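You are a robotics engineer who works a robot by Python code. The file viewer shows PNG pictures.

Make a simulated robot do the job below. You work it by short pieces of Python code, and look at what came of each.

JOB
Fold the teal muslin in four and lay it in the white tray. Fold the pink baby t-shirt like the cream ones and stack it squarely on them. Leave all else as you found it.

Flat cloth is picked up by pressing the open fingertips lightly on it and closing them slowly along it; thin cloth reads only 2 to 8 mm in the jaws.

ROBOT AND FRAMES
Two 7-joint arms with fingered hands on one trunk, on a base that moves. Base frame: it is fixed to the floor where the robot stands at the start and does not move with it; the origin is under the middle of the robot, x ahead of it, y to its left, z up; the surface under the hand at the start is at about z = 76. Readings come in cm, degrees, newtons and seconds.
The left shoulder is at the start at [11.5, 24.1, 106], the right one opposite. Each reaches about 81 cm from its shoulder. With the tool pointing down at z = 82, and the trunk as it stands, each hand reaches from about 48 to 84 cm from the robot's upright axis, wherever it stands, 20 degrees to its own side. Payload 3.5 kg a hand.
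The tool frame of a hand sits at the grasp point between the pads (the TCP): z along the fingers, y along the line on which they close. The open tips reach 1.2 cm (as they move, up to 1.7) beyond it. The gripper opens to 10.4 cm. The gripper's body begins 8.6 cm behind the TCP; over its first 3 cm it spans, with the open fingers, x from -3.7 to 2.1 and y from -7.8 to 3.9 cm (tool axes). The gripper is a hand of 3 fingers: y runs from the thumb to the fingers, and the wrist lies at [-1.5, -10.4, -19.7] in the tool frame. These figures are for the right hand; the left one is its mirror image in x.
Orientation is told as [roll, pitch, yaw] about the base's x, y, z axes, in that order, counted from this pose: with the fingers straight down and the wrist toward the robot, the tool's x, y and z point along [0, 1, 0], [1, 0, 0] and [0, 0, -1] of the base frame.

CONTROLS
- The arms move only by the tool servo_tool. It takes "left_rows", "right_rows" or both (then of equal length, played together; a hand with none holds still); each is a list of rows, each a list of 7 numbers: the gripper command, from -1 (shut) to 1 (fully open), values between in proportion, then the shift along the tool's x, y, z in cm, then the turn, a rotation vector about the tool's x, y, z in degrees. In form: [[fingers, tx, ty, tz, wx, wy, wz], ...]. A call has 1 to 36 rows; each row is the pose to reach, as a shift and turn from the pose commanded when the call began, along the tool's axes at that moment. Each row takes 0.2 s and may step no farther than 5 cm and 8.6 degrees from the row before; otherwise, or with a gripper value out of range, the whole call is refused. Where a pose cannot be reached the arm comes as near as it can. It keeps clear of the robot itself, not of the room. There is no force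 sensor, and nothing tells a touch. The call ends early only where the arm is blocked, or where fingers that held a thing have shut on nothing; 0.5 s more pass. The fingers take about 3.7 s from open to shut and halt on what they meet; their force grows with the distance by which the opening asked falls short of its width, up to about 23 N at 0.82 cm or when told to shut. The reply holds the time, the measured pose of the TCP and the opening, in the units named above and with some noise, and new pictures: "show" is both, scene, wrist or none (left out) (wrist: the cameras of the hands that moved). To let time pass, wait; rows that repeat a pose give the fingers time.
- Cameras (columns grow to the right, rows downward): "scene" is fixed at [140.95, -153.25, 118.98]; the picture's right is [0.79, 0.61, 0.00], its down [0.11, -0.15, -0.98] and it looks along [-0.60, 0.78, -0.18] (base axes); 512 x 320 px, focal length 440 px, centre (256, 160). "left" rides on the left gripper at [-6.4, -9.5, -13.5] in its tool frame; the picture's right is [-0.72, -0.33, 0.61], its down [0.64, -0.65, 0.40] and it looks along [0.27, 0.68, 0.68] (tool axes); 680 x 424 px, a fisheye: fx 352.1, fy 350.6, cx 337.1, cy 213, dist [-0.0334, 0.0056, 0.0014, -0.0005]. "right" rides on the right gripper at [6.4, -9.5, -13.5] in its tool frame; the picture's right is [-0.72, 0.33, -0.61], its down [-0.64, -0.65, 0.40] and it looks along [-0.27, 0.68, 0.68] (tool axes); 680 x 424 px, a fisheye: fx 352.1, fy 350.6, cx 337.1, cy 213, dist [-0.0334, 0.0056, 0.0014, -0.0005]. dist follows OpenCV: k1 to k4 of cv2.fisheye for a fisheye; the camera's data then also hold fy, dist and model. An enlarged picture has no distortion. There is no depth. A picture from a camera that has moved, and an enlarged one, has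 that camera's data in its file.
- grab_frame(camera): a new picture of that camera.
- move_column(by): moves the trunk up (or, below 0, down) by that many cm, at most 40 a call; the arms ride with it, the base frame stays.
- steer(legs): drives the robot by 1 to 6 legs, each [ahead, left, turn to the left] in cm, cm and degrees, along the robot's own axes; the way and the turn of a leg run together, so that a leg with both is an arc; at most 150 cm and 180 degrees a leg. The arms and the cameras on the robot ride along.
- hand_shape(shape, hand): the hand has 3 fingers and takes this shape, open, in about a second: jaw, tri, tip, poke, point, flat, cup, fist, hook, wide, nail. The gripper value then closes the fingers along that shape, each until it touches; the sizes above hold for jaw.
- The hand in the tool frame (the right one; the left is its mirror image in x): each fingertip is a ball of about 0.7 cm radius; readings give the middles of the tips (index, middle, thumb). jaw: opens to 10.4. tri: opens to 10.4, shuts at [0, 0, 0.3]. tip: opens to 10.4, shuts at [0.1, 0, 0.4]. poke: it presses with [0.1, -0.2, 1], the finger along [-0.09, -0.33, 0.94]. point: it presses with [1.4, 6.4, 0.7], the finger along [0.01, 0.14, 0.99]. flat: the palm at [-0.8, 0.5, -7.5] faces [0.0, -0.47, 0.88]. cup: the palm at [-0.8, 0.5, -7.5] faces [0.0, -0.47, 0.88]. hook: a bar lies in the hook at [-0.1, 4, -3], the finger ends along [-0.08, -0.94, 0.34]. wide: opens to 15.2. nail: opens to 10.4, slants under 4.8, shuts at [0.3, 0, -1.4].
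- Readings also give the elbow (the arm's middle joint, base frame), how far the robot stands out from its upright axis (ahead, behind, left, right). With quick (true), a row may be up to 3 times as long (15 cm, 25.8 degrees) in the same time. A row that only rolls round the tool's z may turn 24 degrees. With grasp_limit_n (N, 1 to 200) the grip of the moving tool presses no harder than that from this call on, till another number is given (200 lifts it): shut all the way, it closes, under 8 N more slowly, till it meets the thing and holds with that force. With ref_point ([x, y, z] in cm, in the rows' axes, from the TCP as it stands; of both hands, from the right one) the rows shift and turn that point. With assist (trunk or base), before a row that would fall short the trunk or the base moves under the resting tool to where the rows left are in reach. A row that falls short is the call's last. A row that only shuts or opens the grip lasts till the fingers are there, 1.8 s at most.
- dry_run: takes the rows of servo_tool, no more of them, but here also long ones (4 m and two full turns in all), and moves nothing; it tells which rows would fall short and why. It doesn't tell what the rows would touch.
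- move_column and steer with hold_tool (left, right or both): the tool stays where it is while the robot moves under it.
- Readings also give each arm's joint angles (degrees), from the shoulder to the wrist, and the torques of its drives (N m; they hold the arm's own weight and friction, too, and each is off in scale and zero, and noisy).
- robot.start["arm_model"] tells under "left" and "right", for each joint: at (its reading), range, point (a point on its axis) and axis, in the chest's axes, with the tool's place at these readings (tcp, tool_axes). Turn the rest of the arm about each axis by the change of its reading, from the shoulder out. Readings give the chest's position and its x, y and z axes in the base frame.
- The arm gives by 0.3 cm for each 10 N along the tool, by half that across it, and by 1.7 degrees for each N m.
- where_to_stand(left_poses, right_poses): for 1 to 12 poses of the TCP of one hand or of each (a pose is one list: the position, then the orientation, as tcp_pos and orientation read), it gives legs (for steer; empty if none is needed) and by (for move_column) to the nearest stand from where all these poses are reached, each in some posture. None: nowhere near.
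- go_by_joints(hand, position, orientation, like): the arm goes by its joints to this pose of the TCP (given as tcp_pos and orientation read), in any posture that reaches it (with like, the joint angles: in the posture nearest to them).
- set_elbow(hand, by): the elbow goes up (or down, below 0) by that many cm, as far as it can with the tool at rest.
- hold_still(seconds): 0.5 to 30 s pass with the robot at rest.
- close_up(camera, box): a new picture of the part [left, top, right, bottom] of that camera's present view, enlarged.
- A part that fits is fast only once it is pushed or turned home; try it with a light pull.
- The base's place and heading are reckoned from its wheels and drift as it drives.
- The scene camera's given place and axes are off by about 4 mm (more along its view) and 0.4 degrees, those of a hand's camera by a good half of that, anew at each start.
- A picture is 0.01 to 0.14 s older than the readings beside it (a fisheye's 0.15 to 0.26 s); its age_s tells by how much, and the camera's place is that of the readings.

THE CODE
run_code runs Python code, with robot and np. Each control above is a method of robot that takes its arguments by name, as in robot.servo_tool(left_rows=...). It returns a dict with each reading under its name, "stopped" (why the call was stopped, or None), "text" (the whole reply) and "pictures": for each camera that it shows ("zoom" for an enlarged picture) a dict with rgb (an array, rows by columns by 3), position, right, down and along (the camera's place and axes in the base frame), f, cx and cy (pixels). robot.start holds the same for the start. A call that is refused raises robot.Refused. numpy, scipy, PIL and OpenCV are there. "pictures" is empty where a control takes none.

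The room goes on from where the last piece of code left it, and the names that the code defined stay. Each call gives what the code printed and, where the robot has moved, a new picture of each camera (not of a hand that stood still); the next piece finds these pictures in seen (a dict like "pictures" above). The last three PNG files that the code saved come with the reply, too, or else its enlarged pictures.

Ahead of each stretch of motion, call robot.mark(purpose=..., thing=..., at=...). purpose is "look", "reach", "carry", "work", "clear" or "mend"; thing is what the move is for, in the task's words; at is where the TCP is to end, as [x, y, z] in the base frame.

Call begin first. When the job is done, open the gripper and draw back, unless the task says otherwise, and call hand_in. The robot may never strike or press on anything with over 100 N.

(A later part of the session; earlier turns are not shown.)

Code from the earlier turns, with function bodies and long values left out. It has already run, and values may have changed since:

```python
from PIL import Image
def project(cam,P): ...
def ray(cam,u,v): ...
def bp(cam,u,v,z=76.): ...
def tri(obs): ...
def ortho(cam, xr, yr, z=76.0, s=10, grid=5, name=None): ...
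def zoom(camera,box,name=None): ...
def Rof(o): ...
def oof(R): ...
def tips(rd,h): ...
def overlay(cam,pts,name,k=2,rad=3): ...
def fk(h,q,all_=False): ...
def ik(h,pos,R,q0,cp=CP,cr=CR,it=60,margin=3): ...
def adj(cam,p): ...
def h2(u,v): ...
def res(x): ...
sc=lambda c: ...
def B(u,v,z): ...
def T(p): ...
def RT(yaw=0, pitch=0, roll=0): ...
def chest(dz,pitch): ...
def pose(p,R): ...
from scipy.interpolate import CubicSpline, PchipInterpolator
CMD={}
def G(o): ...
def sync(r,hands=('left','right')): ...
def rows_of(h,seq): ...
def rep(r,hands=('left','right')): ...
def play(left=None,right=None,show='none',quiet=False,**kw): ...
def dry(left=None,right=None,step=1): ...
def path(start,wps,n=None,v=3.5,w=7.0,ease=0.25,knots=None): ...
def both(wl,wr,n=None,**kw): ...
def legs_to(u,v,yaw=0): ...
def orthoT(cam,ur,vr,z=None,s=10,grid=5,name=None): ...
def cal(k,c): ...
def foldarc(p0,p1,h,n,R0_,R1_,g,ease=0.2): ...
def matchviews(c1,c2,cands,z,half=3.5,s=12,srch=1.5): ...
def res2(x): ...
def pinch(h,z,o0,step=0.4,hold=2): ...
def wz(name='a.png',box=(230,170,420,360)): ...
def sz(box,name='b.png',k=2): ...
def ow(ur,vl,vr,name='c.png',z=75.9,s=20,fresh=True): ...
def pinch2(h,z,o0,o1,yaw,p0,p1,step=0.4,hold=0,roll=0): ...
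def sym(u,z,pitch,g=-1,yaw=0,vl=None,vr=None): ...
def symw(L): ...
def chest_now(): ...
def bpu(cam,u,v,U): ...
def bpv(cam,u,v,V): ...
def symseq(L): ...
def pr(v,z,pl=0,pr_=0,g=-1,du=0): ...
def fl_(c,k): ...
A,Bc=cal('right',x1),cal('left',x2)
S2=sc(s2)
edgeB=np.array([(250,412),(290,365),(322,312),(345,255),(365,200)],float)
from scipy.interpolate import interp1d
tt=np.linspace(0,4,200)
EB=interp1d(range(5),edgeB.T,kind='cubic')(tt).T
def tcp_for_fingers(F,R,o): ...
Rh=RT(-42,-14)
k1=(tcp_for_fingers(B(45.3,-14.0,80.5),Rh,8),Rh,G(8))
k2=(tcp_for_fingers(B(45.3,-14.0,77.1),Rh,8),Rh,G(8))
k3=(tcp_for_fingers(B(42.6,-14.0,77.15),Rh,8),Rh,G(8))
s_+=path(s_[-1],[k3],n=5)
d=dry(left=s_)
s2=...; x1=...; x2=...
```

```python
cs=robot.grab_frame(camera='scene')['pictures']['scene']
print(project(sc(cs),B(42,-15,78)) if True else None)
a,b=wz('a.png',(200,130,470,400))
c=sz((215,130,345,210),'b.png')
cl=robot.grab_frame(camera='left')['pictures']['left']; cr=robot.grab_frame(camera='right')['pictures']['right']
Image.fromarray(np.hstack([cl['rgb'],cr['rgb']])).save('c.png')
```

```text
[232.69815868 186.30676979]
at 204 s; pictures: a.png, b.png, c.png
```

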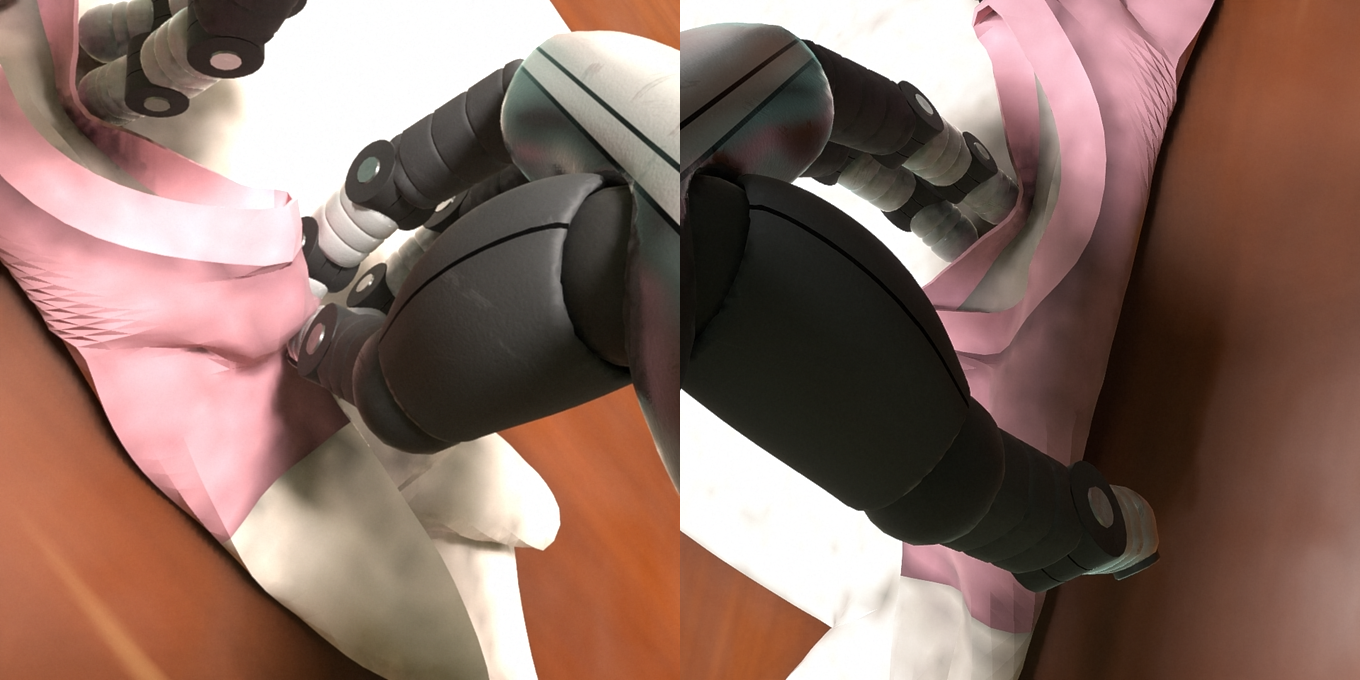

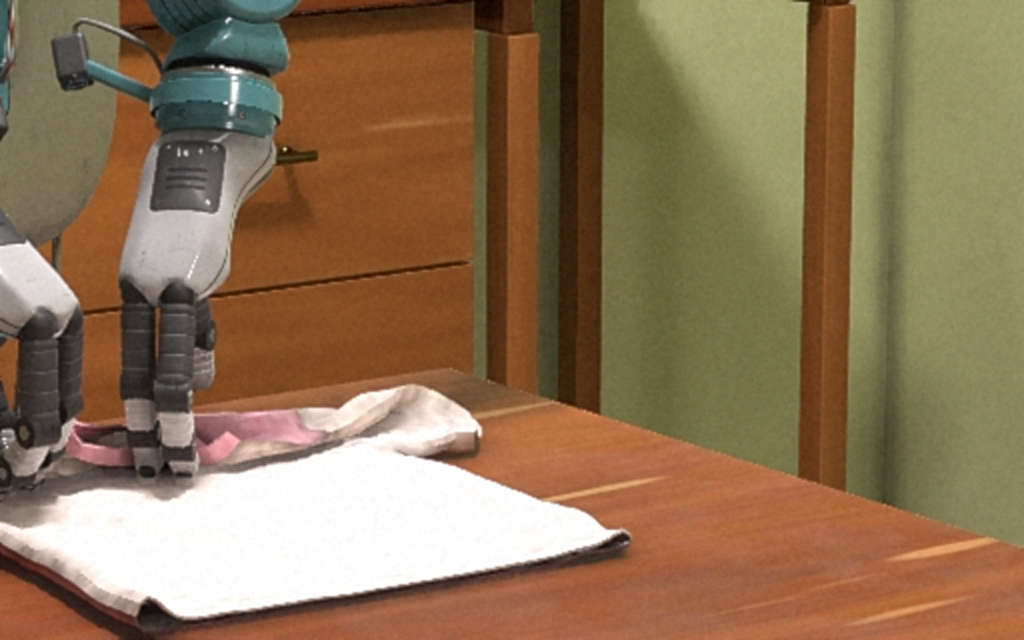

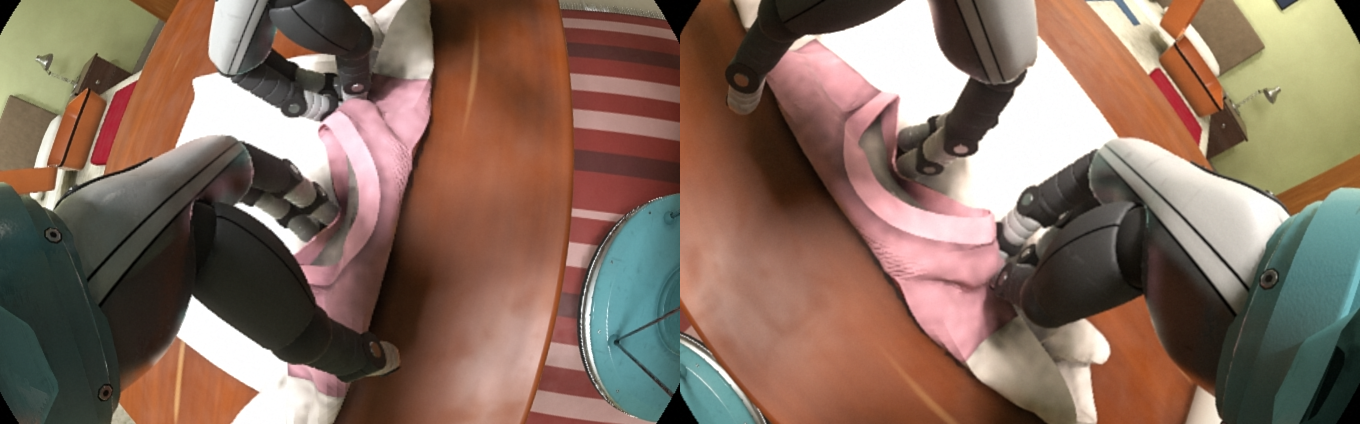

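```python
pl,Rl,gl=CMD['left']
F0=pl+Rl@np.array([0,4+0.7,0.4]); print('F0',T(F0))
def fseq(keys,n):
    # keys: list of (F_table(3), yaw, pitch, opening); returns rows interpolated in finger space
    K=np.array([list(k[0])+[k[1],k[2],k[3]] for k in keys],float)
    t=np.linspace(0,1,len(K)); f=PchipInterpolator(t,K)
    s=np.arange(1,n+1)/n; s=0.5*s+0.5*(3*s**2-2*s**3)
    out=[]
    for x in f(s):
        R=RT(x[3],x[4]); out.append((tcp_for_fingers(B(*x[:3]),R,x[5]),R,G(x[5])))
    return out
f0=T(F0)
Ls=fseq([(f0,-42,-14,8.0),((41.9,-14.1,77.3),-34,-26,6.0),((41.2,-14.2,77.55),-25,-36,3.6)],9)
pr,Rr,gr=CMD['right']
Rs=path(CMD['right'],[(pr+np.array([0,0,0.6]),Rr,G(1.5)),(B(44,-23,81),RT(25,0),G(2.5)),(B(49.5,-22,80),RT(40,2),G(2.5)),(B(50,-21.8,77.2),RT(42,2),G(2.5))],knots=[2,2,2.5,2.5],n=11)
Lseq=[CMD['left']]*5+Ls
d=dry(Lseq,Rs)
for p,R,g in Ls[::2]+[Ls[-1]]:
    o=(g+1)*5.2
    print(T(p).round(1),'thumb',T(p+R@np.array([0,-o/2-0.8,0.3])).round(1),'fing',T(p+R@np.array([0,o/2+0.7,0.4])).round(1))
```

```text
F0 [ 42.6  -14.    77.15]
every row is in reach
left fingertips at the last pose, as now bent (base frame): [[34.7, -29.0, 76.3], [35.9, -27.7, 76.3], [29.9, -23.2, 81.9]]
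right fingertips at the last pose, as now bent (base frame): [[39.6, -36.3, 76.9], [40.5, -38.3, 77.0], [39.9, -37.5, 77.3]]
[ 39.3 -11.2  78.8] thumb [35.8 -8.2 79.8] fing [ 42.5 -14.   77.2]
[ 39.2 -11.8  79.1] thumb [36.  -9.4 80.4] fing [ 42.2 -14.1  77.2]
[ 39.3 -12.5  79.3] thumb [ 36.5 -10.7  80.7] fing [ 41.8 -14.1  77.3]
[ 39.5 -13.1  79.4] thumb [ 37.1 -11.8  80.8] fing [ 41.4 -14.2  77.5]
[ 39.6 -13.4  79.3] thumb [ 37.5 -12.5  80.6] fing [ 41.2 -14.2  77.5]
[ 39.6 -13.4  79.3] thumb [ 37.5 -12.5  80.6] fing [ 41.2 -14.2  77.5]
at 204 s; pictures: scene
```

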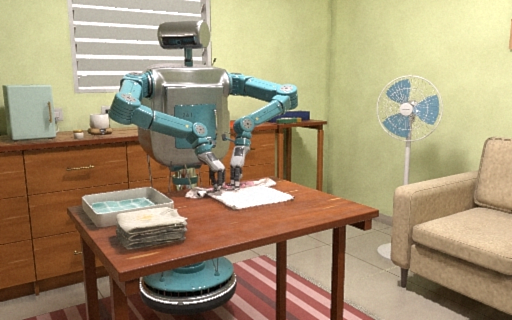

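```python
robot.mark(purpose='mend',thing='pink baby t-shirt (turned-back neck)',at=list(Ls[-1][0]))
r=play(left=Lseq,right=Rs)
a,b=wz('a.png',(200,130,470,400))
c=sz((170,140,300,220),'b.png')
cl=robot.grab_frame(camera='left')['pictures']['left']; cr=robot.grab_frame(camera='right')['pictures']['right']
Image.fromarray(np.hstack([cl['rgb'],cr['rgb']])).save('c.png')
```

```text
t 207.0 stopped None chest [-4.05, -13.7, 116.52]
left T [ 39.6  -13.43  79.37] err [0.02 0.01 0.03] rot [ -0.   36.  -25.1] rerr 0.1 open 3.47 tips [[-0.65, 2.28, 0.4], [1.13, 2.53, 0.33], [0.05, -2.44, 0.23]] 
   q [90.2, 7.3, -106.0, 77.9, 83.6, -70.8, 47.9] tq [14.53, -1.06, 5.56, 2.68, -0.22, -0.16, -0.19] elb [ 33.  11. 111.]
right T [ 50.01 -21.81  77.32] err [ 0.01 -0.01  0.12] rot [-0.1 -1.8 42.2] rerr 0.3 open 2.54 tips [[0.57, 1.89, 0.41], [-1.11, 1.94, 0.4], [-0.04, -1.92, 0.24]] 
   q [92.4, 28.4, -118.2, 89.7, 49.5, -26.0, 48.7] tq [12.54, -0.01, 4.96, -0.67, -0.06, 0.39, 0.17] elb [ 30. -50. 111.]
at 207 s; pictures: scene, right, left, a.png, b.png, c.png
```

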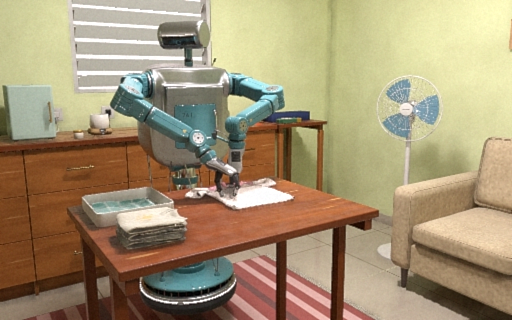

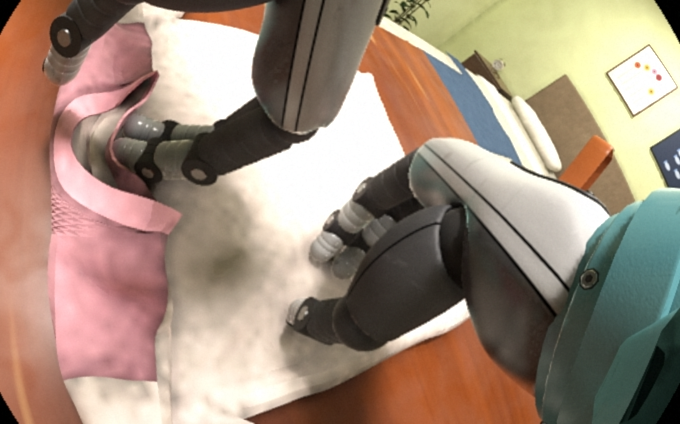

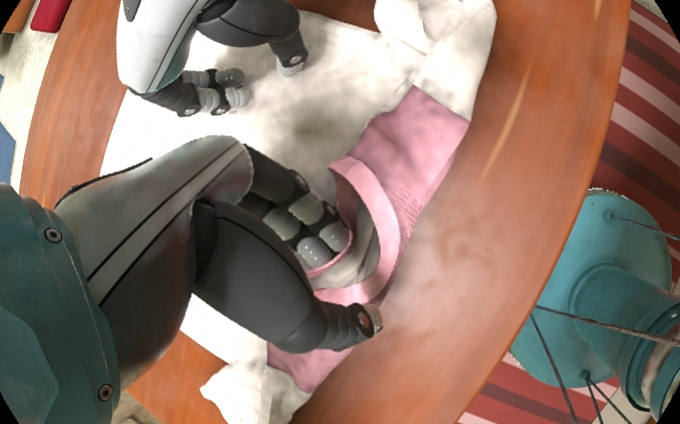

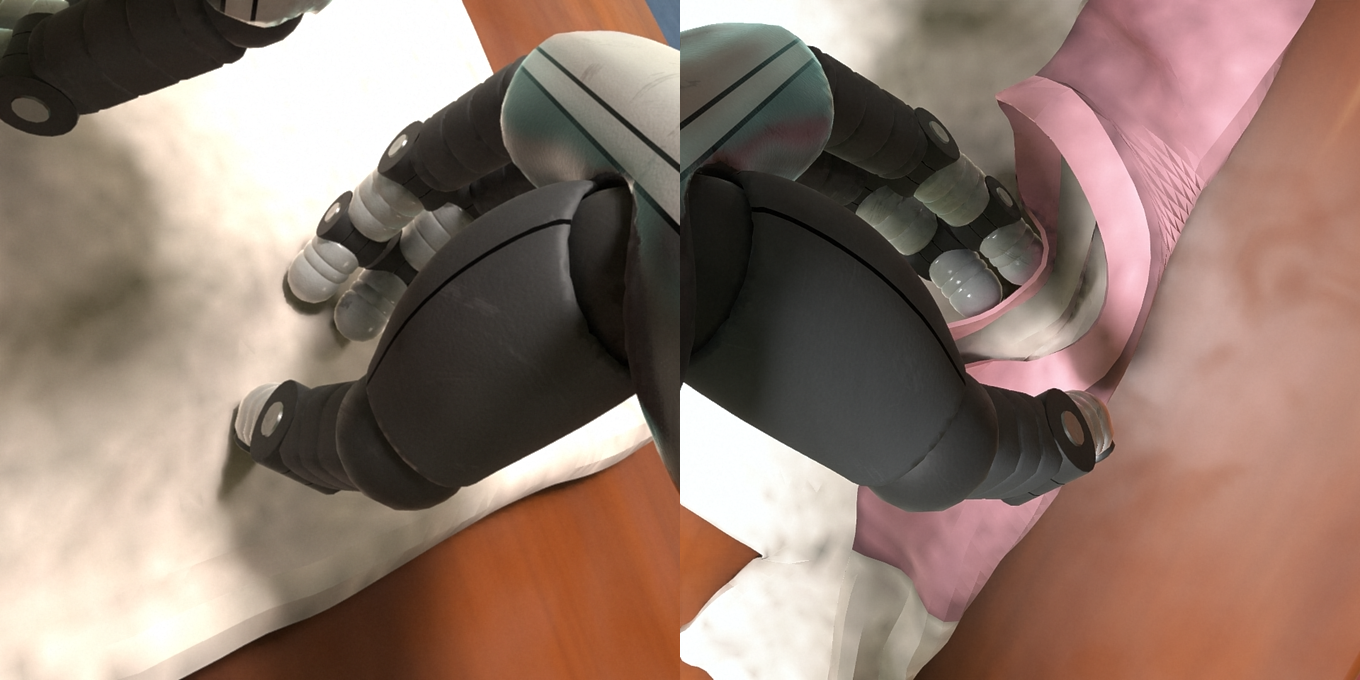

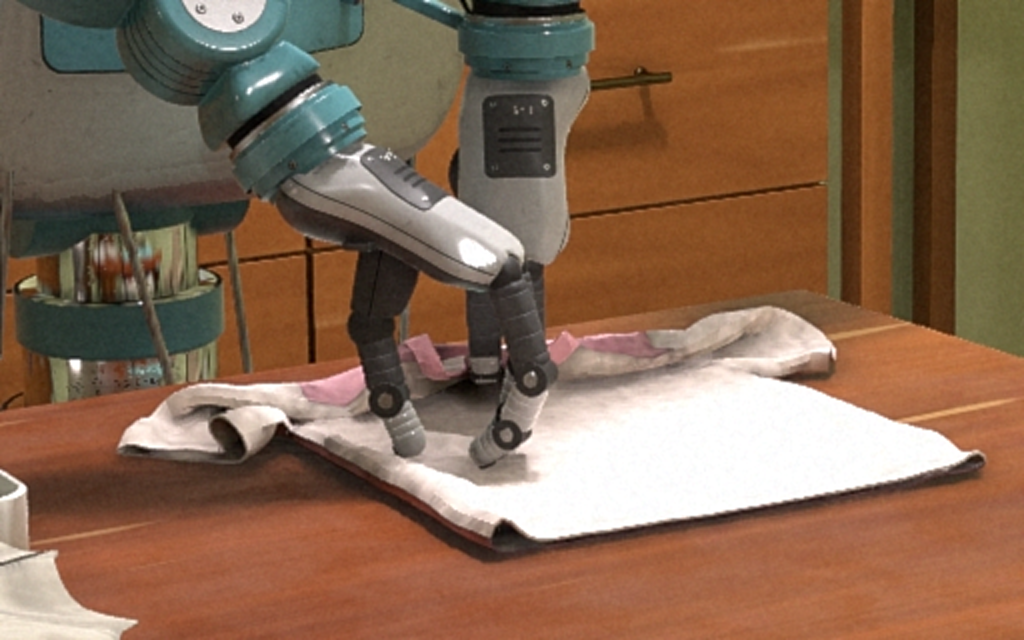

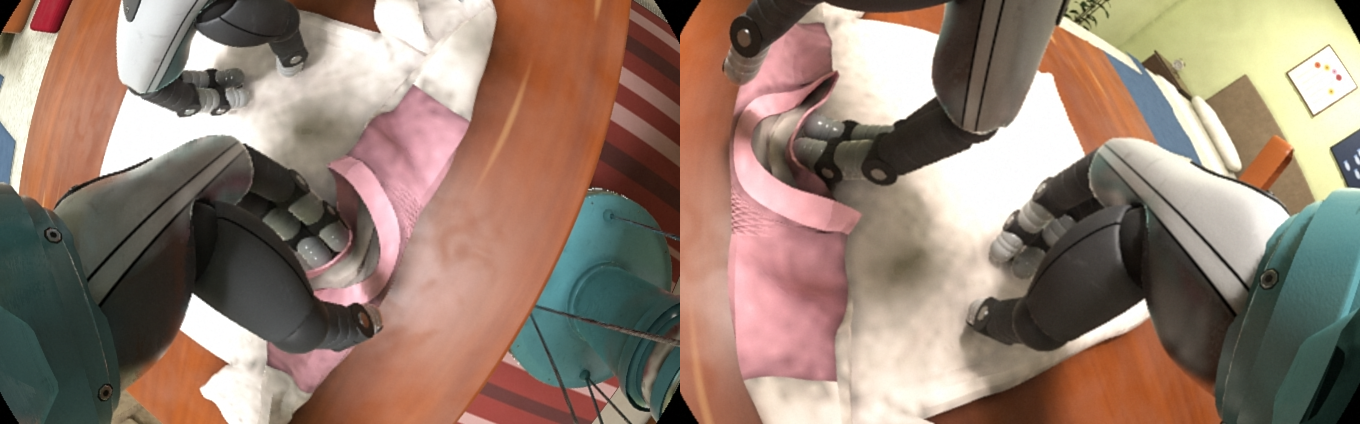

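```python
a=zoom('right',[20,40,220,240]); b=zoom('left',[260,150,420,310])
Image.fromarray(np.hstack([a['rgb'],b['rgb']])).save('a.png')
print(a['rgb'].shape,b['rgb'].shape)
ca,cb=cal('right',a),cal('left',b)
pl,Rl,gl=CMD['left']
for t in r['left_fingertips']:
    P=np.array(r['left_tcp_pos'])+Rof(r['left_orientation'])@np.array(t)
    print(T(P).round(2),project(ca,P).round(0),project(cb,P).round(0))
```

```text
(680, 680, 3) (680, 680, 3)
[ 40.78 -14.7   77.71] [471. 437.] [346. 375.]
[ 41.76 -13.19  77.62] [510. 392.] [246. 440.]
[ 37.71 -12.49  80.62] [263. 219.] [435. 698.]
at 207 s; pictures: a.png
```

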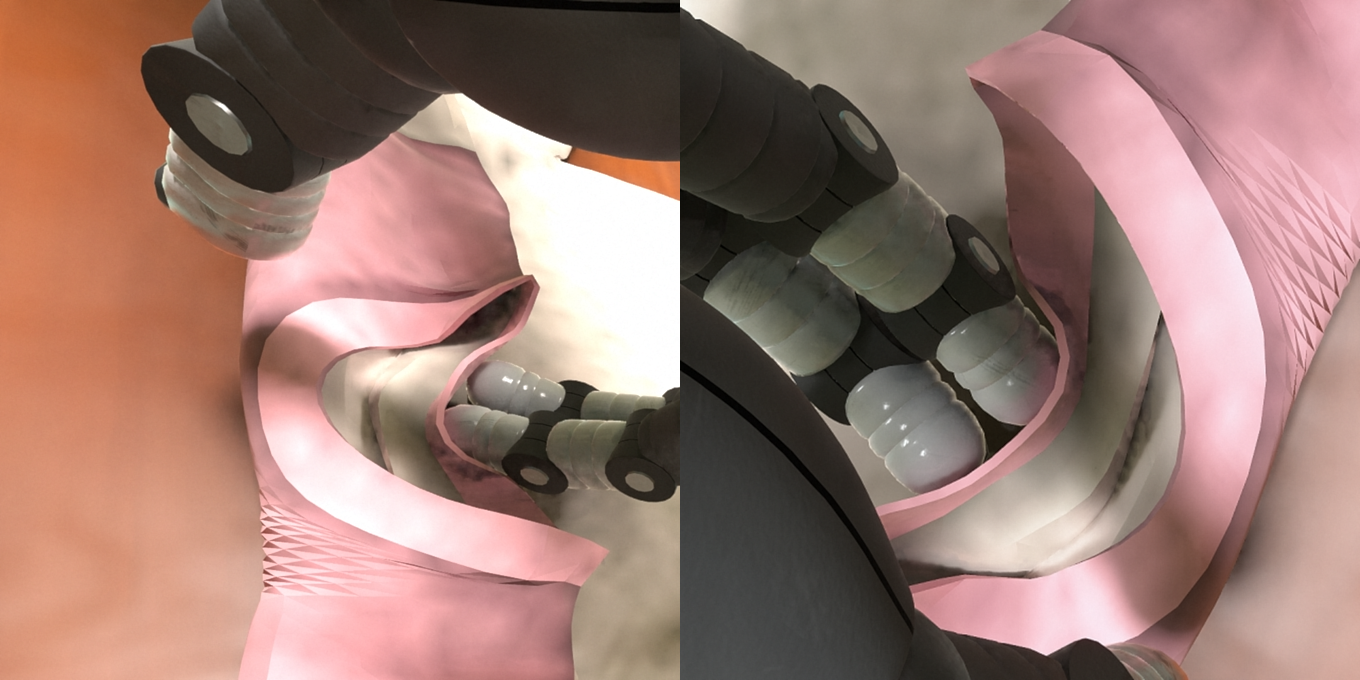

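```python
def curve_match(c1,pts1,c2,poly2,zr=(76,81)):
    poly2=np.array(poly2,float)
    dense=np.vstack([np.linspace(poly2[i],poly2[i+1],40) for i in range(len(poly2)-1)])
    for (u,v) in pts1:
        best=[]
        for z in np.arange(zr[0],zr[1],0.05):
            P=bp(c1,u,v,z); q=project(c2,P); d=np.linalg.norm(dense-q,axis=1).min(); best.append((d,z,P))
        ds=np.array([b_[0] for b_ in best])
        idx=[i for i in range(1,len(ds)-1) if ds[i]<=ds[i-1] and ds[i]<=ds[i+1] and ds[i]<6]
        print((u,v),[T(best[i][2]).round(2).tolist() for i in idx])
back_r=[(533,283),(522,325),(480,350),(455,375),(439,410),(445,445),(470,463)]
back_l=[(290,72),(318,130),(330,230),(350,285),(375,315),(385,360),(375,405),(335,450),(270,497),(205,523)]
print('back'); curve_match(ca,back_r[2:],cb,back_l)
front_r=[(520,285),(440,338),(350,350),(320,385),(330,425),(390,472),(470,508),(560,530)]
front_l=[(290,75),(395,165),(460,270),(498,380),(495,470),(445,545),(370,570),(240,585)]
print('front'); curve_match(ca,front_r[1:-1],cb,front_l)
```

```text
back
(480, 350) [[41.06, -12.75, 78.5]]
(455, 375) [[40.48, -13.67, 78.6]]
(439, 410) [[40.11, -14.67, 78.6], [40.01, -15.14, 79.25]]
(445, 445) [[40.45, -14.19, 76.5]]
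(470, 463) [[40.62, -15.62, 78.05]]
front
(440, 338) [[40.54, -11.41, 77.15]]
(350, 350) [[38.78, -13.16, 78.3]]
(320, 385) [[38.29, -14.81, 79.2], [38.29, -14.92, 79.35]]
(330, 425) [[38.41, -14.3, 77.15]]
(390, 472) [[39.21, -16.14, 78.4]]
(470, 508) [[40.33, -17.29, 79.05]]
at 207 s; pictures: none, as the robot has not moved
```

```python
Ls=fseq([((41.2,-14.2,77.55),-25,-36,3.6),((41.1,-14.2,77.35),-25,-37,1.7),((41.0,-14.2,77.2),-26,-31,0.85),((41.0,-14.2,77.15),-27,-22,0.0)],8)
os_=[3.1,2.5,1.9,1.5,1.1,0.7,0.35,0]
Ls=[(p,R,g) for (p,R,g) in Ls]
print([round((g+1)*5.2,2) for p,R,g in Ls])
# rebuild with even steps of the opening
keys=[((41.18,-14.2,77.5),-25,-36.5,3.0),((41.14,-14.2,77.42),-25,-37,2.4),((41.1,-14.2,77.35),-25,-37,1.8),((41.05,-14.2,77.28),-25.5,-35,1.35),((41.0,-14.2,77.2),-26,-31,0.9),((41.0,-14.2,77.17),-26.5,-26,0.45),((41.0,-14.2,77.15),-27,-22,0.0)]
Ls=[(tcp_for_fingers(B(*k[0]),RT(k[1],k[2]),k[3]),RT(k[1],k[2]),G(k[3])) for k in keys]
Ls+= [Ls[-1]]
d=dry(Ls,None)
if 'every row' in d['text']:
    r=play(left=Ls)
    a=zoom('right',[20,40,220,240]); b=zoom('left',[260,170,420,330])
    Image.fromarray(np.hstack([a['rgb'],b['rgb']])).save('a.png')
```

```text
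[3.01, 2.29, 1.66, 1.23, 0.88, 0.52, 0.21, 0.0]
every row is in reach
left fingertips at the last pose, as now bent (base frame): [[34.5, -28.9, 76.5], [35.7, -27.7, 76.5], [31.7, -25.0, 78.5]]
t 209.3 stopped None chest [-4.05, -13.69, 116.52]
left T [ 40.49 -13.96  77.86] err [-0.06  0.01  0.08] rot [ -0.1  22.  -27. ] rerr 0.1 open 0.0 tips [[-0.57, 0.52, 0.42], [1.22, 0.17, 0.5], [0.03, -0.88, 0.55]] 
   q [89.8, 12.3, -108.8, 89.9, 66.3, -61.1, 59.8] tq [13.23, -0.92, 5.33, 2.59, -0.18, -0.06, -0.23] elb [ 32.  14. 110.]
at 209 s; pictures: scene, left, a.png
```

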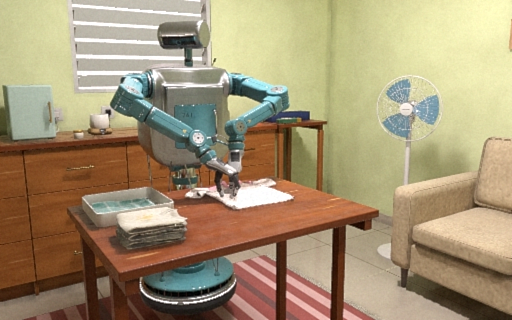

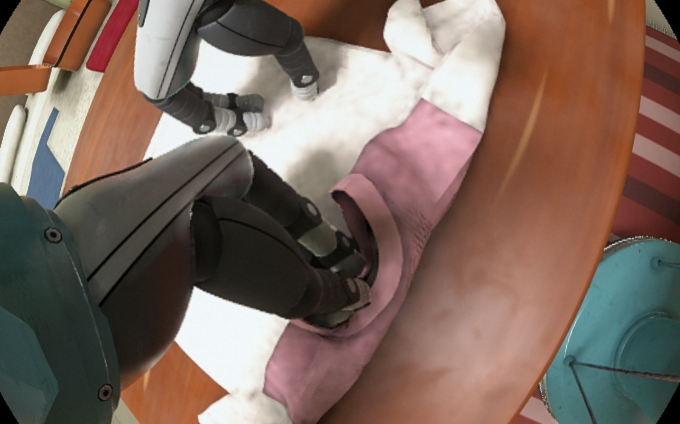

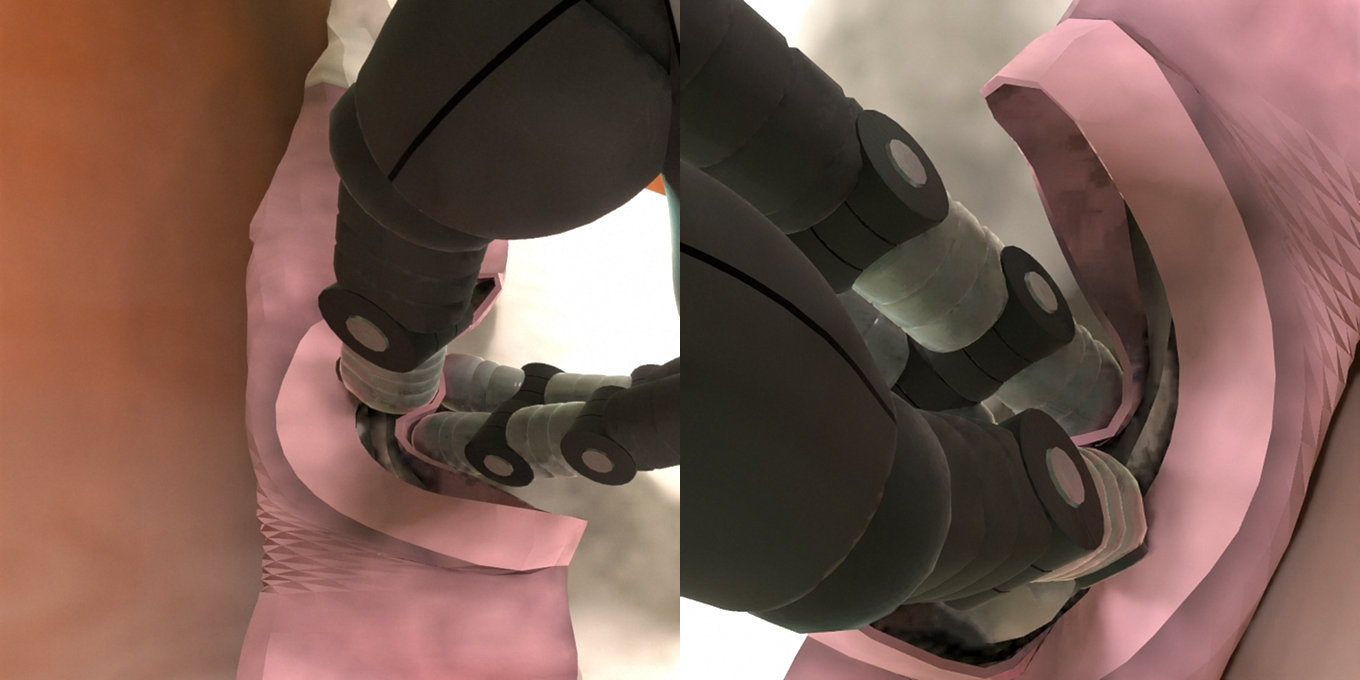

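```python
W=[(B(39.6,-14.1,80.8),RT(-27,-12),-1),(B(37.2,-14.3,82.8),RT(-28,2),-1),(B(35.2,-14.4,82.2),RT(-30,12),-1)]
Ls=path(CMD['left'],W,v=2.0,w=6)
Ls2=path(Ls[-1],[(B(32.8,-14.4,78.2),RT(-30,25),-1)],v=1.5)
d=dry(Ls+Ls2,None)
print(len(Ls),len(Ls2))
if 'every row' in d['text']:
    robot.mark(purpose='mend',thing='pink baby t-shirt (open the turned-back neck)',at=list(Ls2[-1][0]))
    r=play(left=Ls)
    c=sz((170,140,300,220),'b.png')
    cl=robot.grab_frame(camera='left')['pictures']['left']; cr=robot.grab_frame(camera='right')['pictures']['right']
    Image.fromarray(np.hstack([cl['rgb'],cr['rgb']])).save('c.png')
```

```text
every row is in reach
left fingertips at the last pose, as now bent (base frame): [[25.7, -25.4, 77.9], [27.0, -24.0, 77.8], [25.9, -24.5, 77.9]]
9 5
t 213.1 stopped None chest [-4.04, -13.7, 116.53]
left T [ 35.16 -14.39  82.25] err [-0.04  0.01  0.05] rot [ -0.3 -11.8 -30. ] rerr 0.4 open 0.0 tips [[-0.72, 0.19, 0.39], [1.14, -0.08, 0.33], [0.25, -0.36, 0.3]] 
   q [85.6, 24.3, -115.2, 127.2, 9.3, -72.2, 95.7] tq [10.47, -0.55, 4.39, 3.8, -0.9, -0.09, -0.13] elb [ 30.  20. 108.]
at 214 s; pictures: scene, left, b.png, c.png
```

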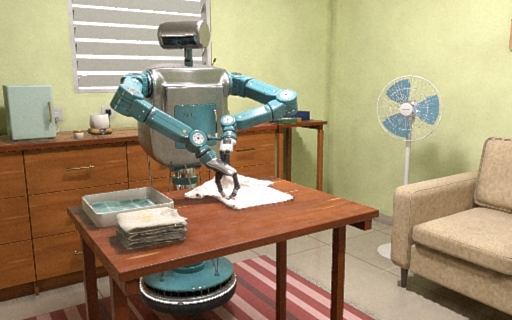

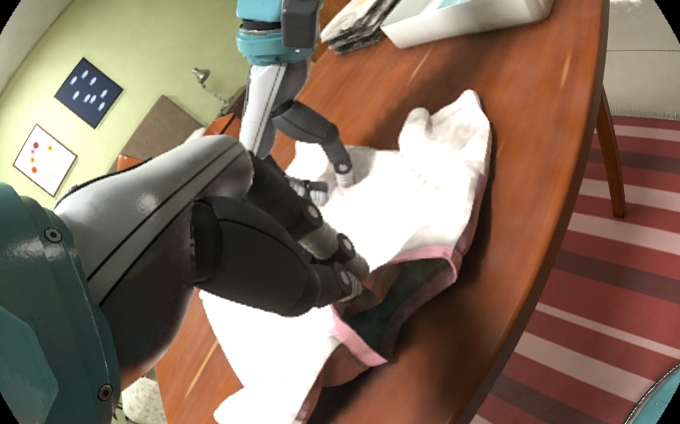

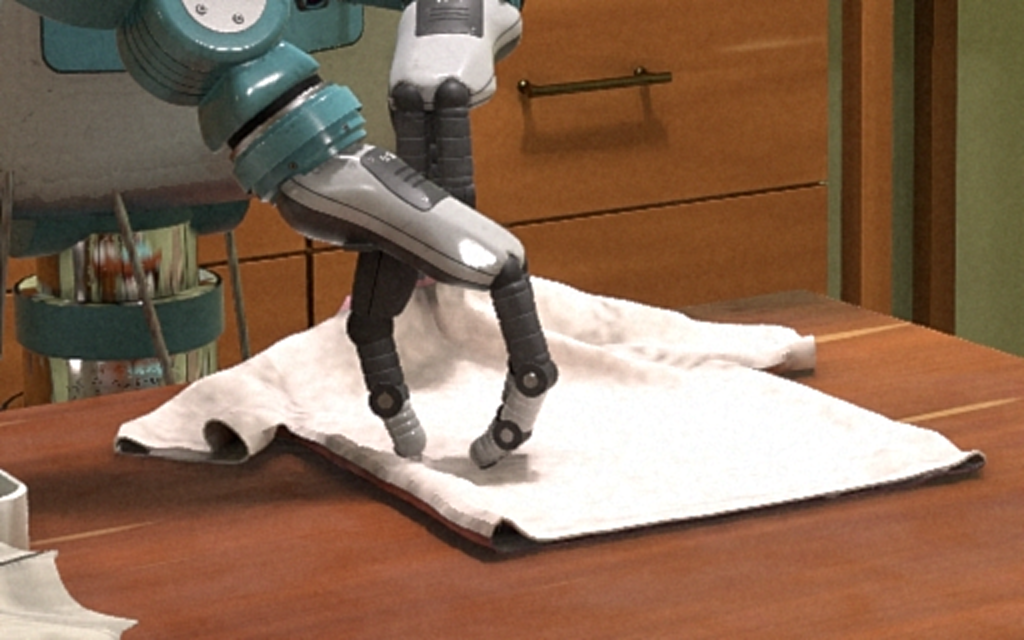

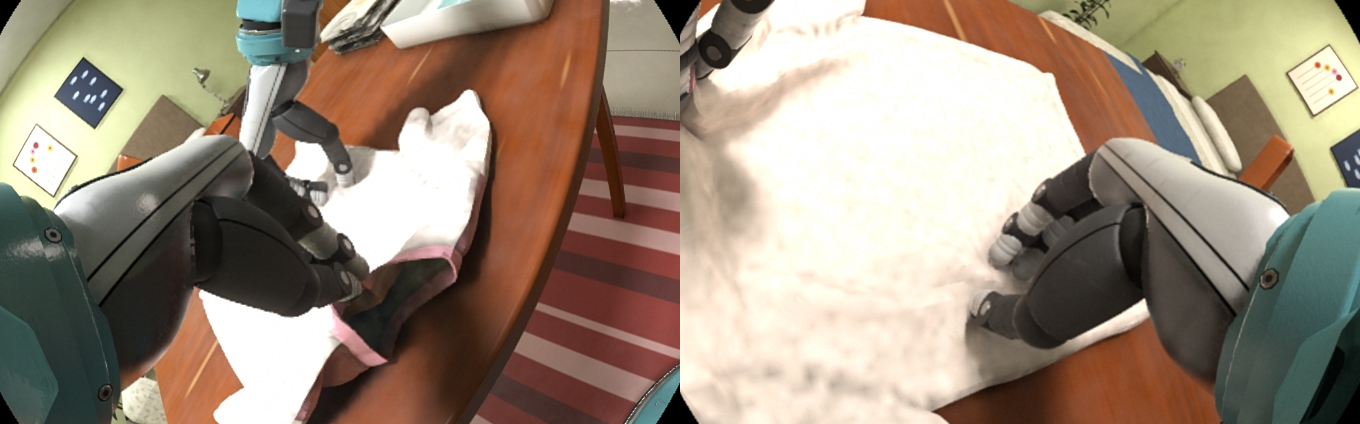

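```python
Ls2=path(CMD['left'],[(B(32.9,-14.4,78.3),RT(-31,20),-1)],v=1.5)
d=dry(Ls2,None)
if 'every row' in d['text']:
    r=play(left=Ls2)
    c=sz((160,140,300,220),'b.png')
    a=zoom('left',[220,120,540,424])
    Image.fromarray(a['rgb']).save('a.png')
```

```text
every row is in reach
left fingertips at the last pose, as now bent (base frame): [[25.7, -25.4, 78.0], [27.1, -24.0, 77.9], [26.1, -24.4, 77.9]]
t 215.0 stopped None chest [-4.02, -13.7, 116.48]
left T [ 32.84 -14.41  78.32] err [-0.06 -0.01  0.02] rot [ -0.1 -19.8 -30.9] rerr 0.2 open 0.0 tips [[-0.72, 0.19, 0.39], [1.14, -0.08, 0.33], [0.25, -0.36, 0.3]] 
   q [76.1, 24.1, -122.0, 125.6, -12.6, -75.6, 101.5] tq [9.18, -0.78, 4.3, 5.5, -0.85, -0.31, -0.17] elb [ 28.  20. 103.]
at 215 s; pictures: scene, right, left, b.png, a.png
```

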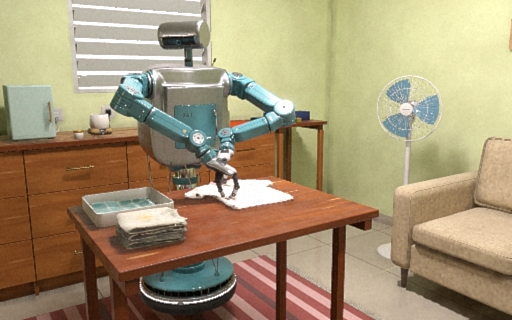

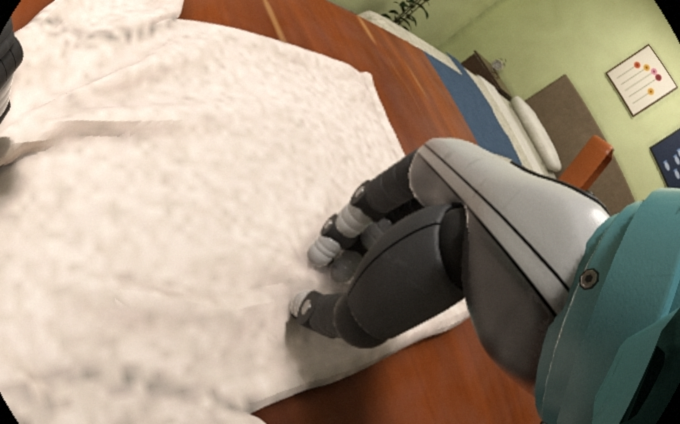

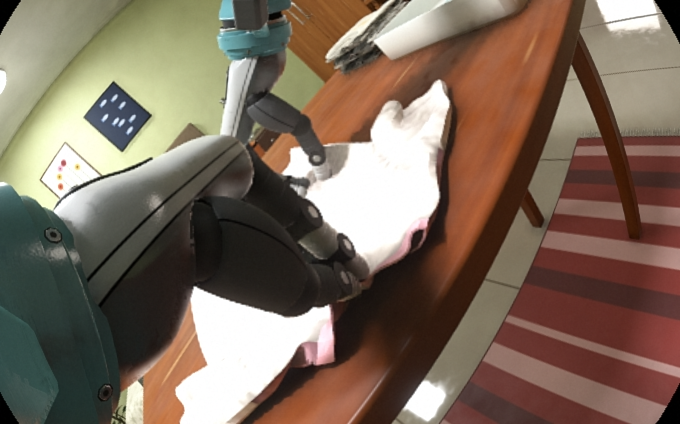

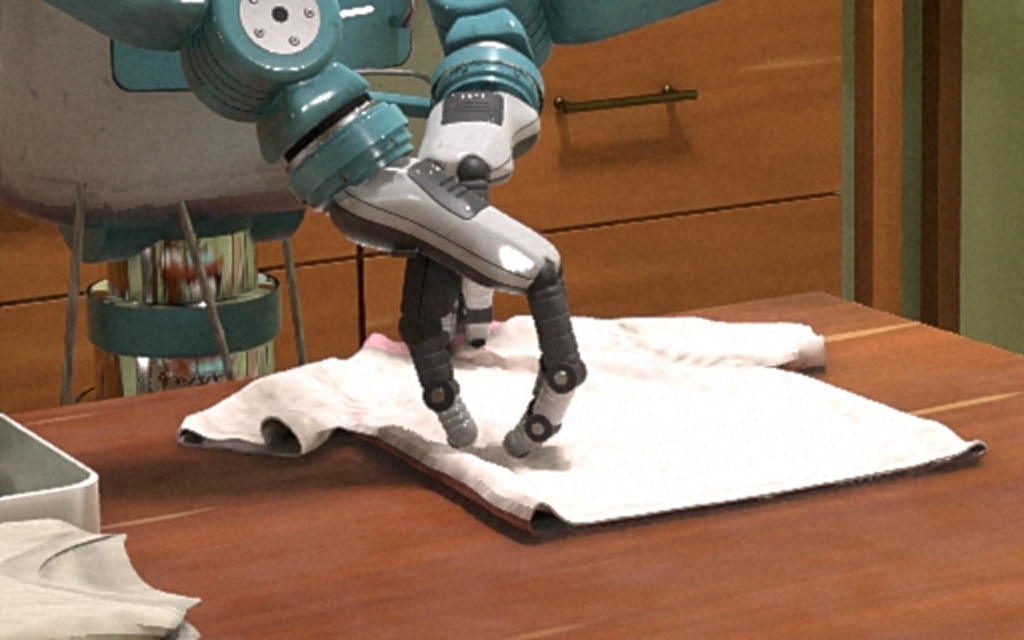

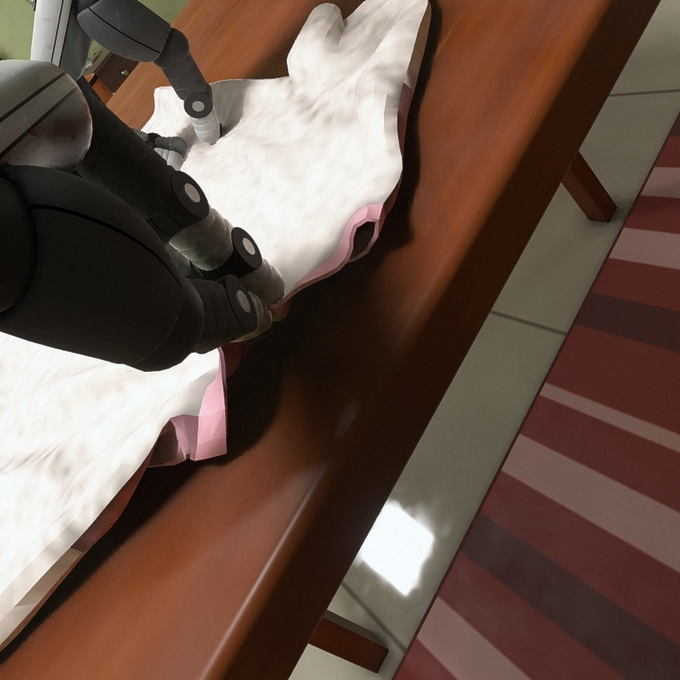

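```python
a=zoom('left',[360,170,470,280]); b=zoom('left',[250,290,370,410])
Image.fromarray(np.hstack([a['rgb'],b['rgb']])).save('a.png')
c=sz((175,165,260,210),'b.png')
cl=robot.grab_frame(camera='left')['pictures']['left']
o=orthoT(cal('left',cl),(26,56),(-38,10),z=76.5,s=20,grid=2)
Image.fromarray(o).save('c.png')
```

```text
at 215 s; pictures: a.png, b.png, c.png
```

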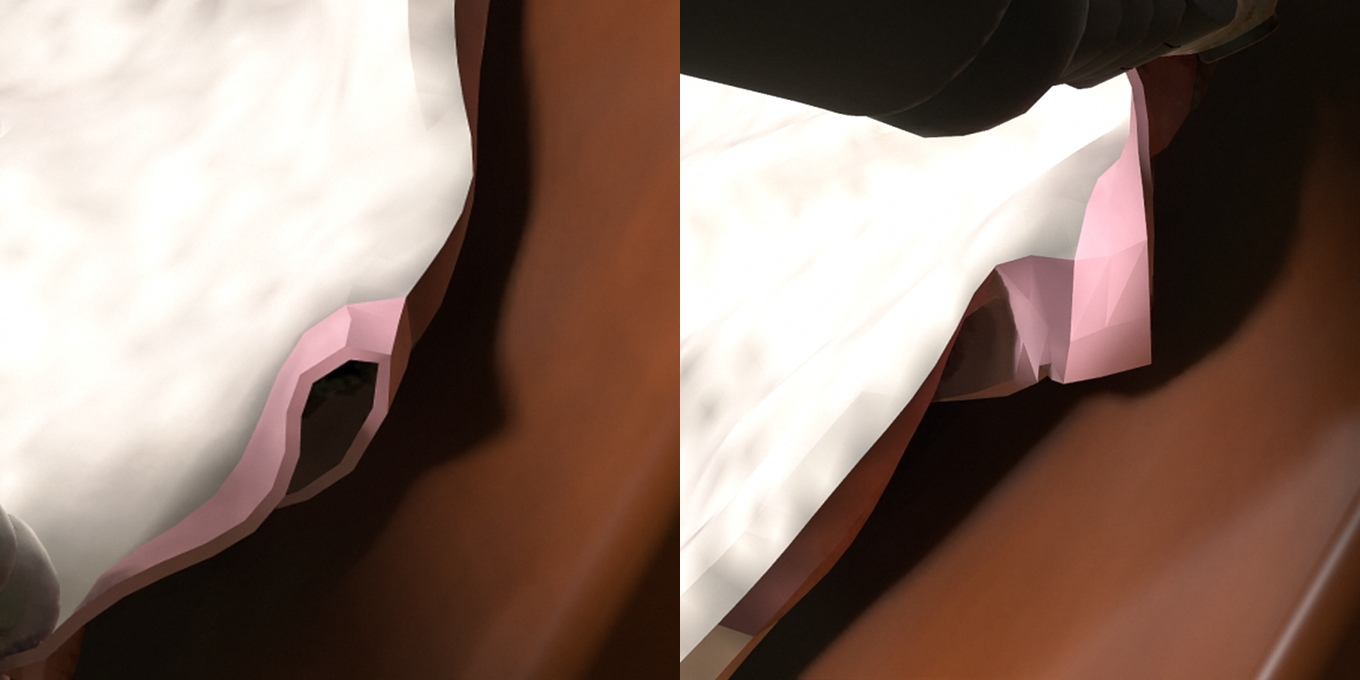

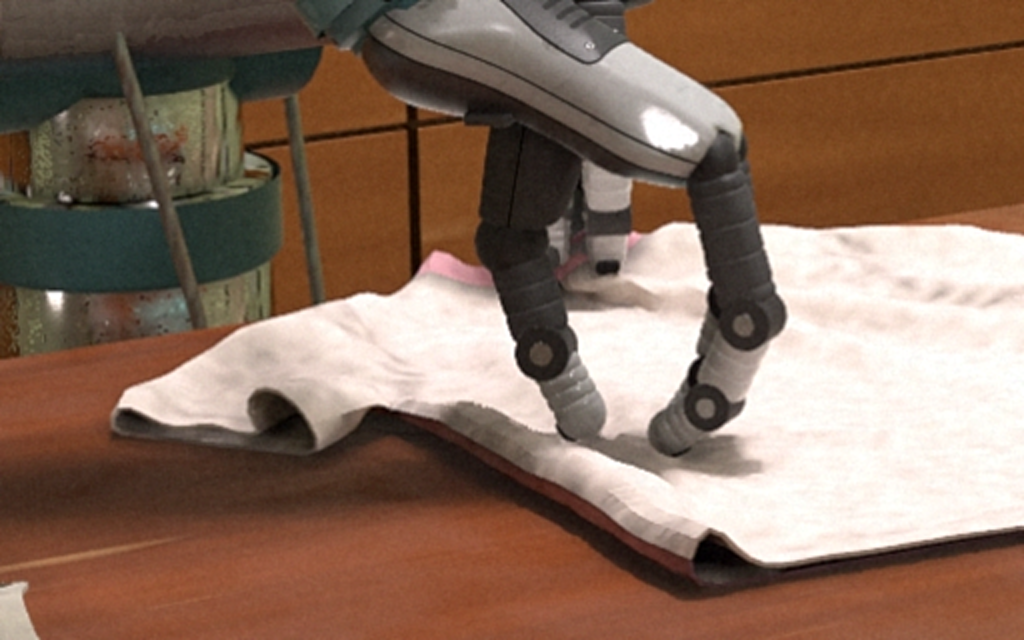

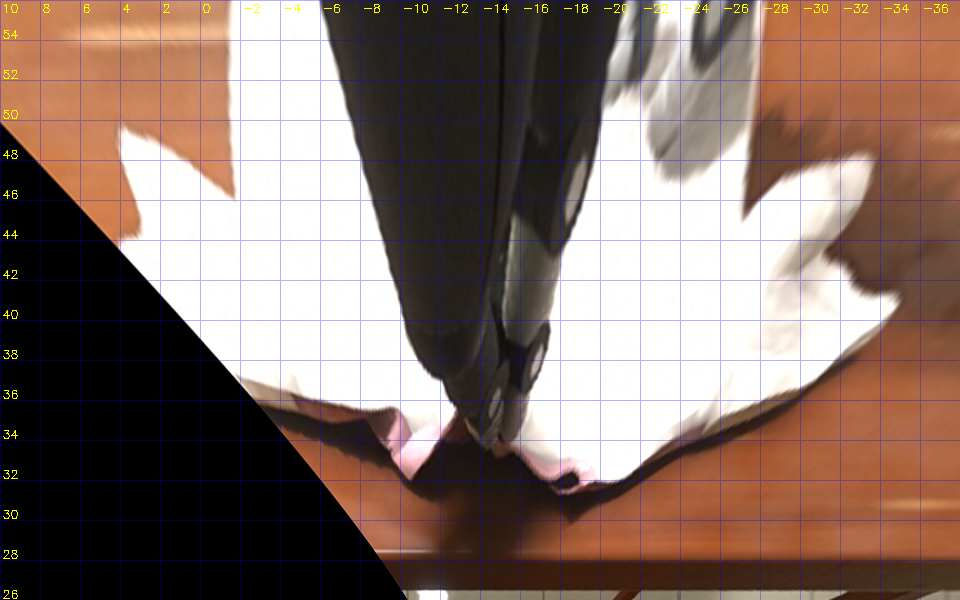

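```python
def sh(seq,du=0,dv=0): return [(p+B(du,dv,0)-B(0,0,0),R,g) for p,R,g in seq]
for du in (-9.5,):
  Lk=[(B(33,-12,84),RT(-35,5),0),(B(52,-4,88),RT(-70,0),0)]
  Rk=[(B(50,-22,84),RT(50,0),0),(B(45,-14,88),RT(75,0),0)]
  Lf=[(B(63,-2.8,82),RT(-90,6),0),(B(63,-2.8,77),RT(-90,6),0),(B(63,-6.9,81),RT(-90,-10),0),(B(63,-10.5,78.2),RT(-90,-30),0),(B(63,-9,85),RT(-90,-10),0),
      (B(50,-20,88),RT(-90,0),0),(B(44.5,-33,82),RT(-90,0),0),(B(44.5,-33,77),RT(-90,0),0),(B(44.5,-21.9,87.5),RT(-90,15),0),(B(44.5,-11.5,79),RT(-90,30),0)]
  Rf=[(B(44.5,4,82),RT(90,0),0),(B(44.5,4,77),RT(90,0),0),(B(44.5,-6.9,87.5),RT(90,15),0),(B(44.5,-17.5,78.5),RT(90,30),0),(B(44.5,-22,85),RT(90,10),0),
      (B(58,-32,88),RT(90,0),0),(B(63,-26,82),RT(90,6),0),(B(63,-26,77),RT(90,6),0),(B(63,-21.9,81),RT(90,-10),0),(B(63,-18.3,78.2),RT(90,-30),0)]
  d=dry(Lk+sh(Lf,du),Rk+sh(Rf,du))
```

```text
every row is in reach
left fingertips at the last pose, as now bent (base frame): [[28.3, -22.8, 78.8], [30.1, -23.3, 78.7], [29.3, -22.6, 78.6]]
right fingertips at the last pose, as now bent (base frame): [[44.0, -34.0, 77.0], [45.6, -34.6, 77.0], [43.6, -36.7, 78.8]]
at 215 s; pictures: scene
```

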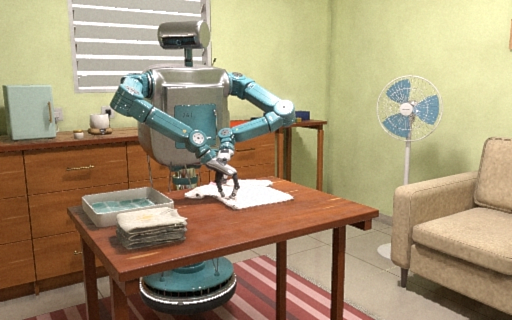

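```python
L1=path(CMD['left'],[(B(32.4,-14.4,77.95),RT(-17,8),-1)],n=3,ease=0)
p1,R1,_=L1[-1]
L1+=[(p1,R1,G(1.2)),(p1+B(-0.3,0,0.3)-B(0,0,0),R1,G(2.6))]
L2=path(L1[-1],[(B(33,-13.6,82),RT(-24,3),G(3.2)),(B(41,-7,86.5),RT(-55,0),G(3.4)),(B(53.3,-2.8,85.5),RT(-90,4),G(3.4))],v=3.3,w=7)
Ls=L1+L2
pr,Rr,gr=CMD['right']
R2=path(CMD['right'],[(pr+np.array([0,0,3.5]),RT(44,2),G(2.8)),(B(46,-18,85),RT(62,0),G(3.2)),(B(39,-6,86),RT(82,0),G(3.4)),(B(35.5,2.5,85.5),RT(90,0),G(3.4))],v=3.2,w=7)
Rs=[CMD['right']]*9+R2
print(len(Ls),len(Rs))
n=max(len(Ls),len(Rs))
def hand_pts(p,R,h):
    s=1 if h=='right' else -1
    return np.array([p+R@np.array(x) for x in [(0,0,0),(0,3,-6),(0,-4,-6),(0,-2,-10),(0,-6,-14),(-1.5*s,-10.4,-19.7),(6.4*s,-9.5,-13.5)]])
def gap(Ls,Rs):
    n=max(len(Ls),len(Rs)); out=[]
    for i in range(n):
        a=Ls[min(i,len(Ls)-1)]; b=Rs[min(i,len(Rs)-1)]
        A=hand_pts(a[0],a[1],'left'); Bq=hand_pts(b[0],b[1],'right')
        out.append(np.linalg.norm(A[:,None]-Bq[None],axis=2).min())
    return np.round(out,1)
print(gap(Ls,Rs))
d=dry(Ls,Rs)
```

```text
22 26
[11.3 11.3 11.3 11.3 11.2 11.  10.5  9.9  9.7 10.3 11.5 13.  14.7 11.6
  8.4  6.3  5.6  7.1  9.7 12.3 13.6 13.2 13.1 13.2 13.4 13.4]
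every row is in reach
left fingertips at the last pose, as now bent (base frame): [[48.5, -20.6, 85.1], [50.3, -21.1, 85.1], [49.5, -20.5, 85.2]]
right fingertips at the last pose, as now bent (base frame): [[34.2, -8.0, 85.1], [35.8, -8.5, 85.1], [33.7, -11.2, 85.3]]
at 215 s; pictures: scene
```

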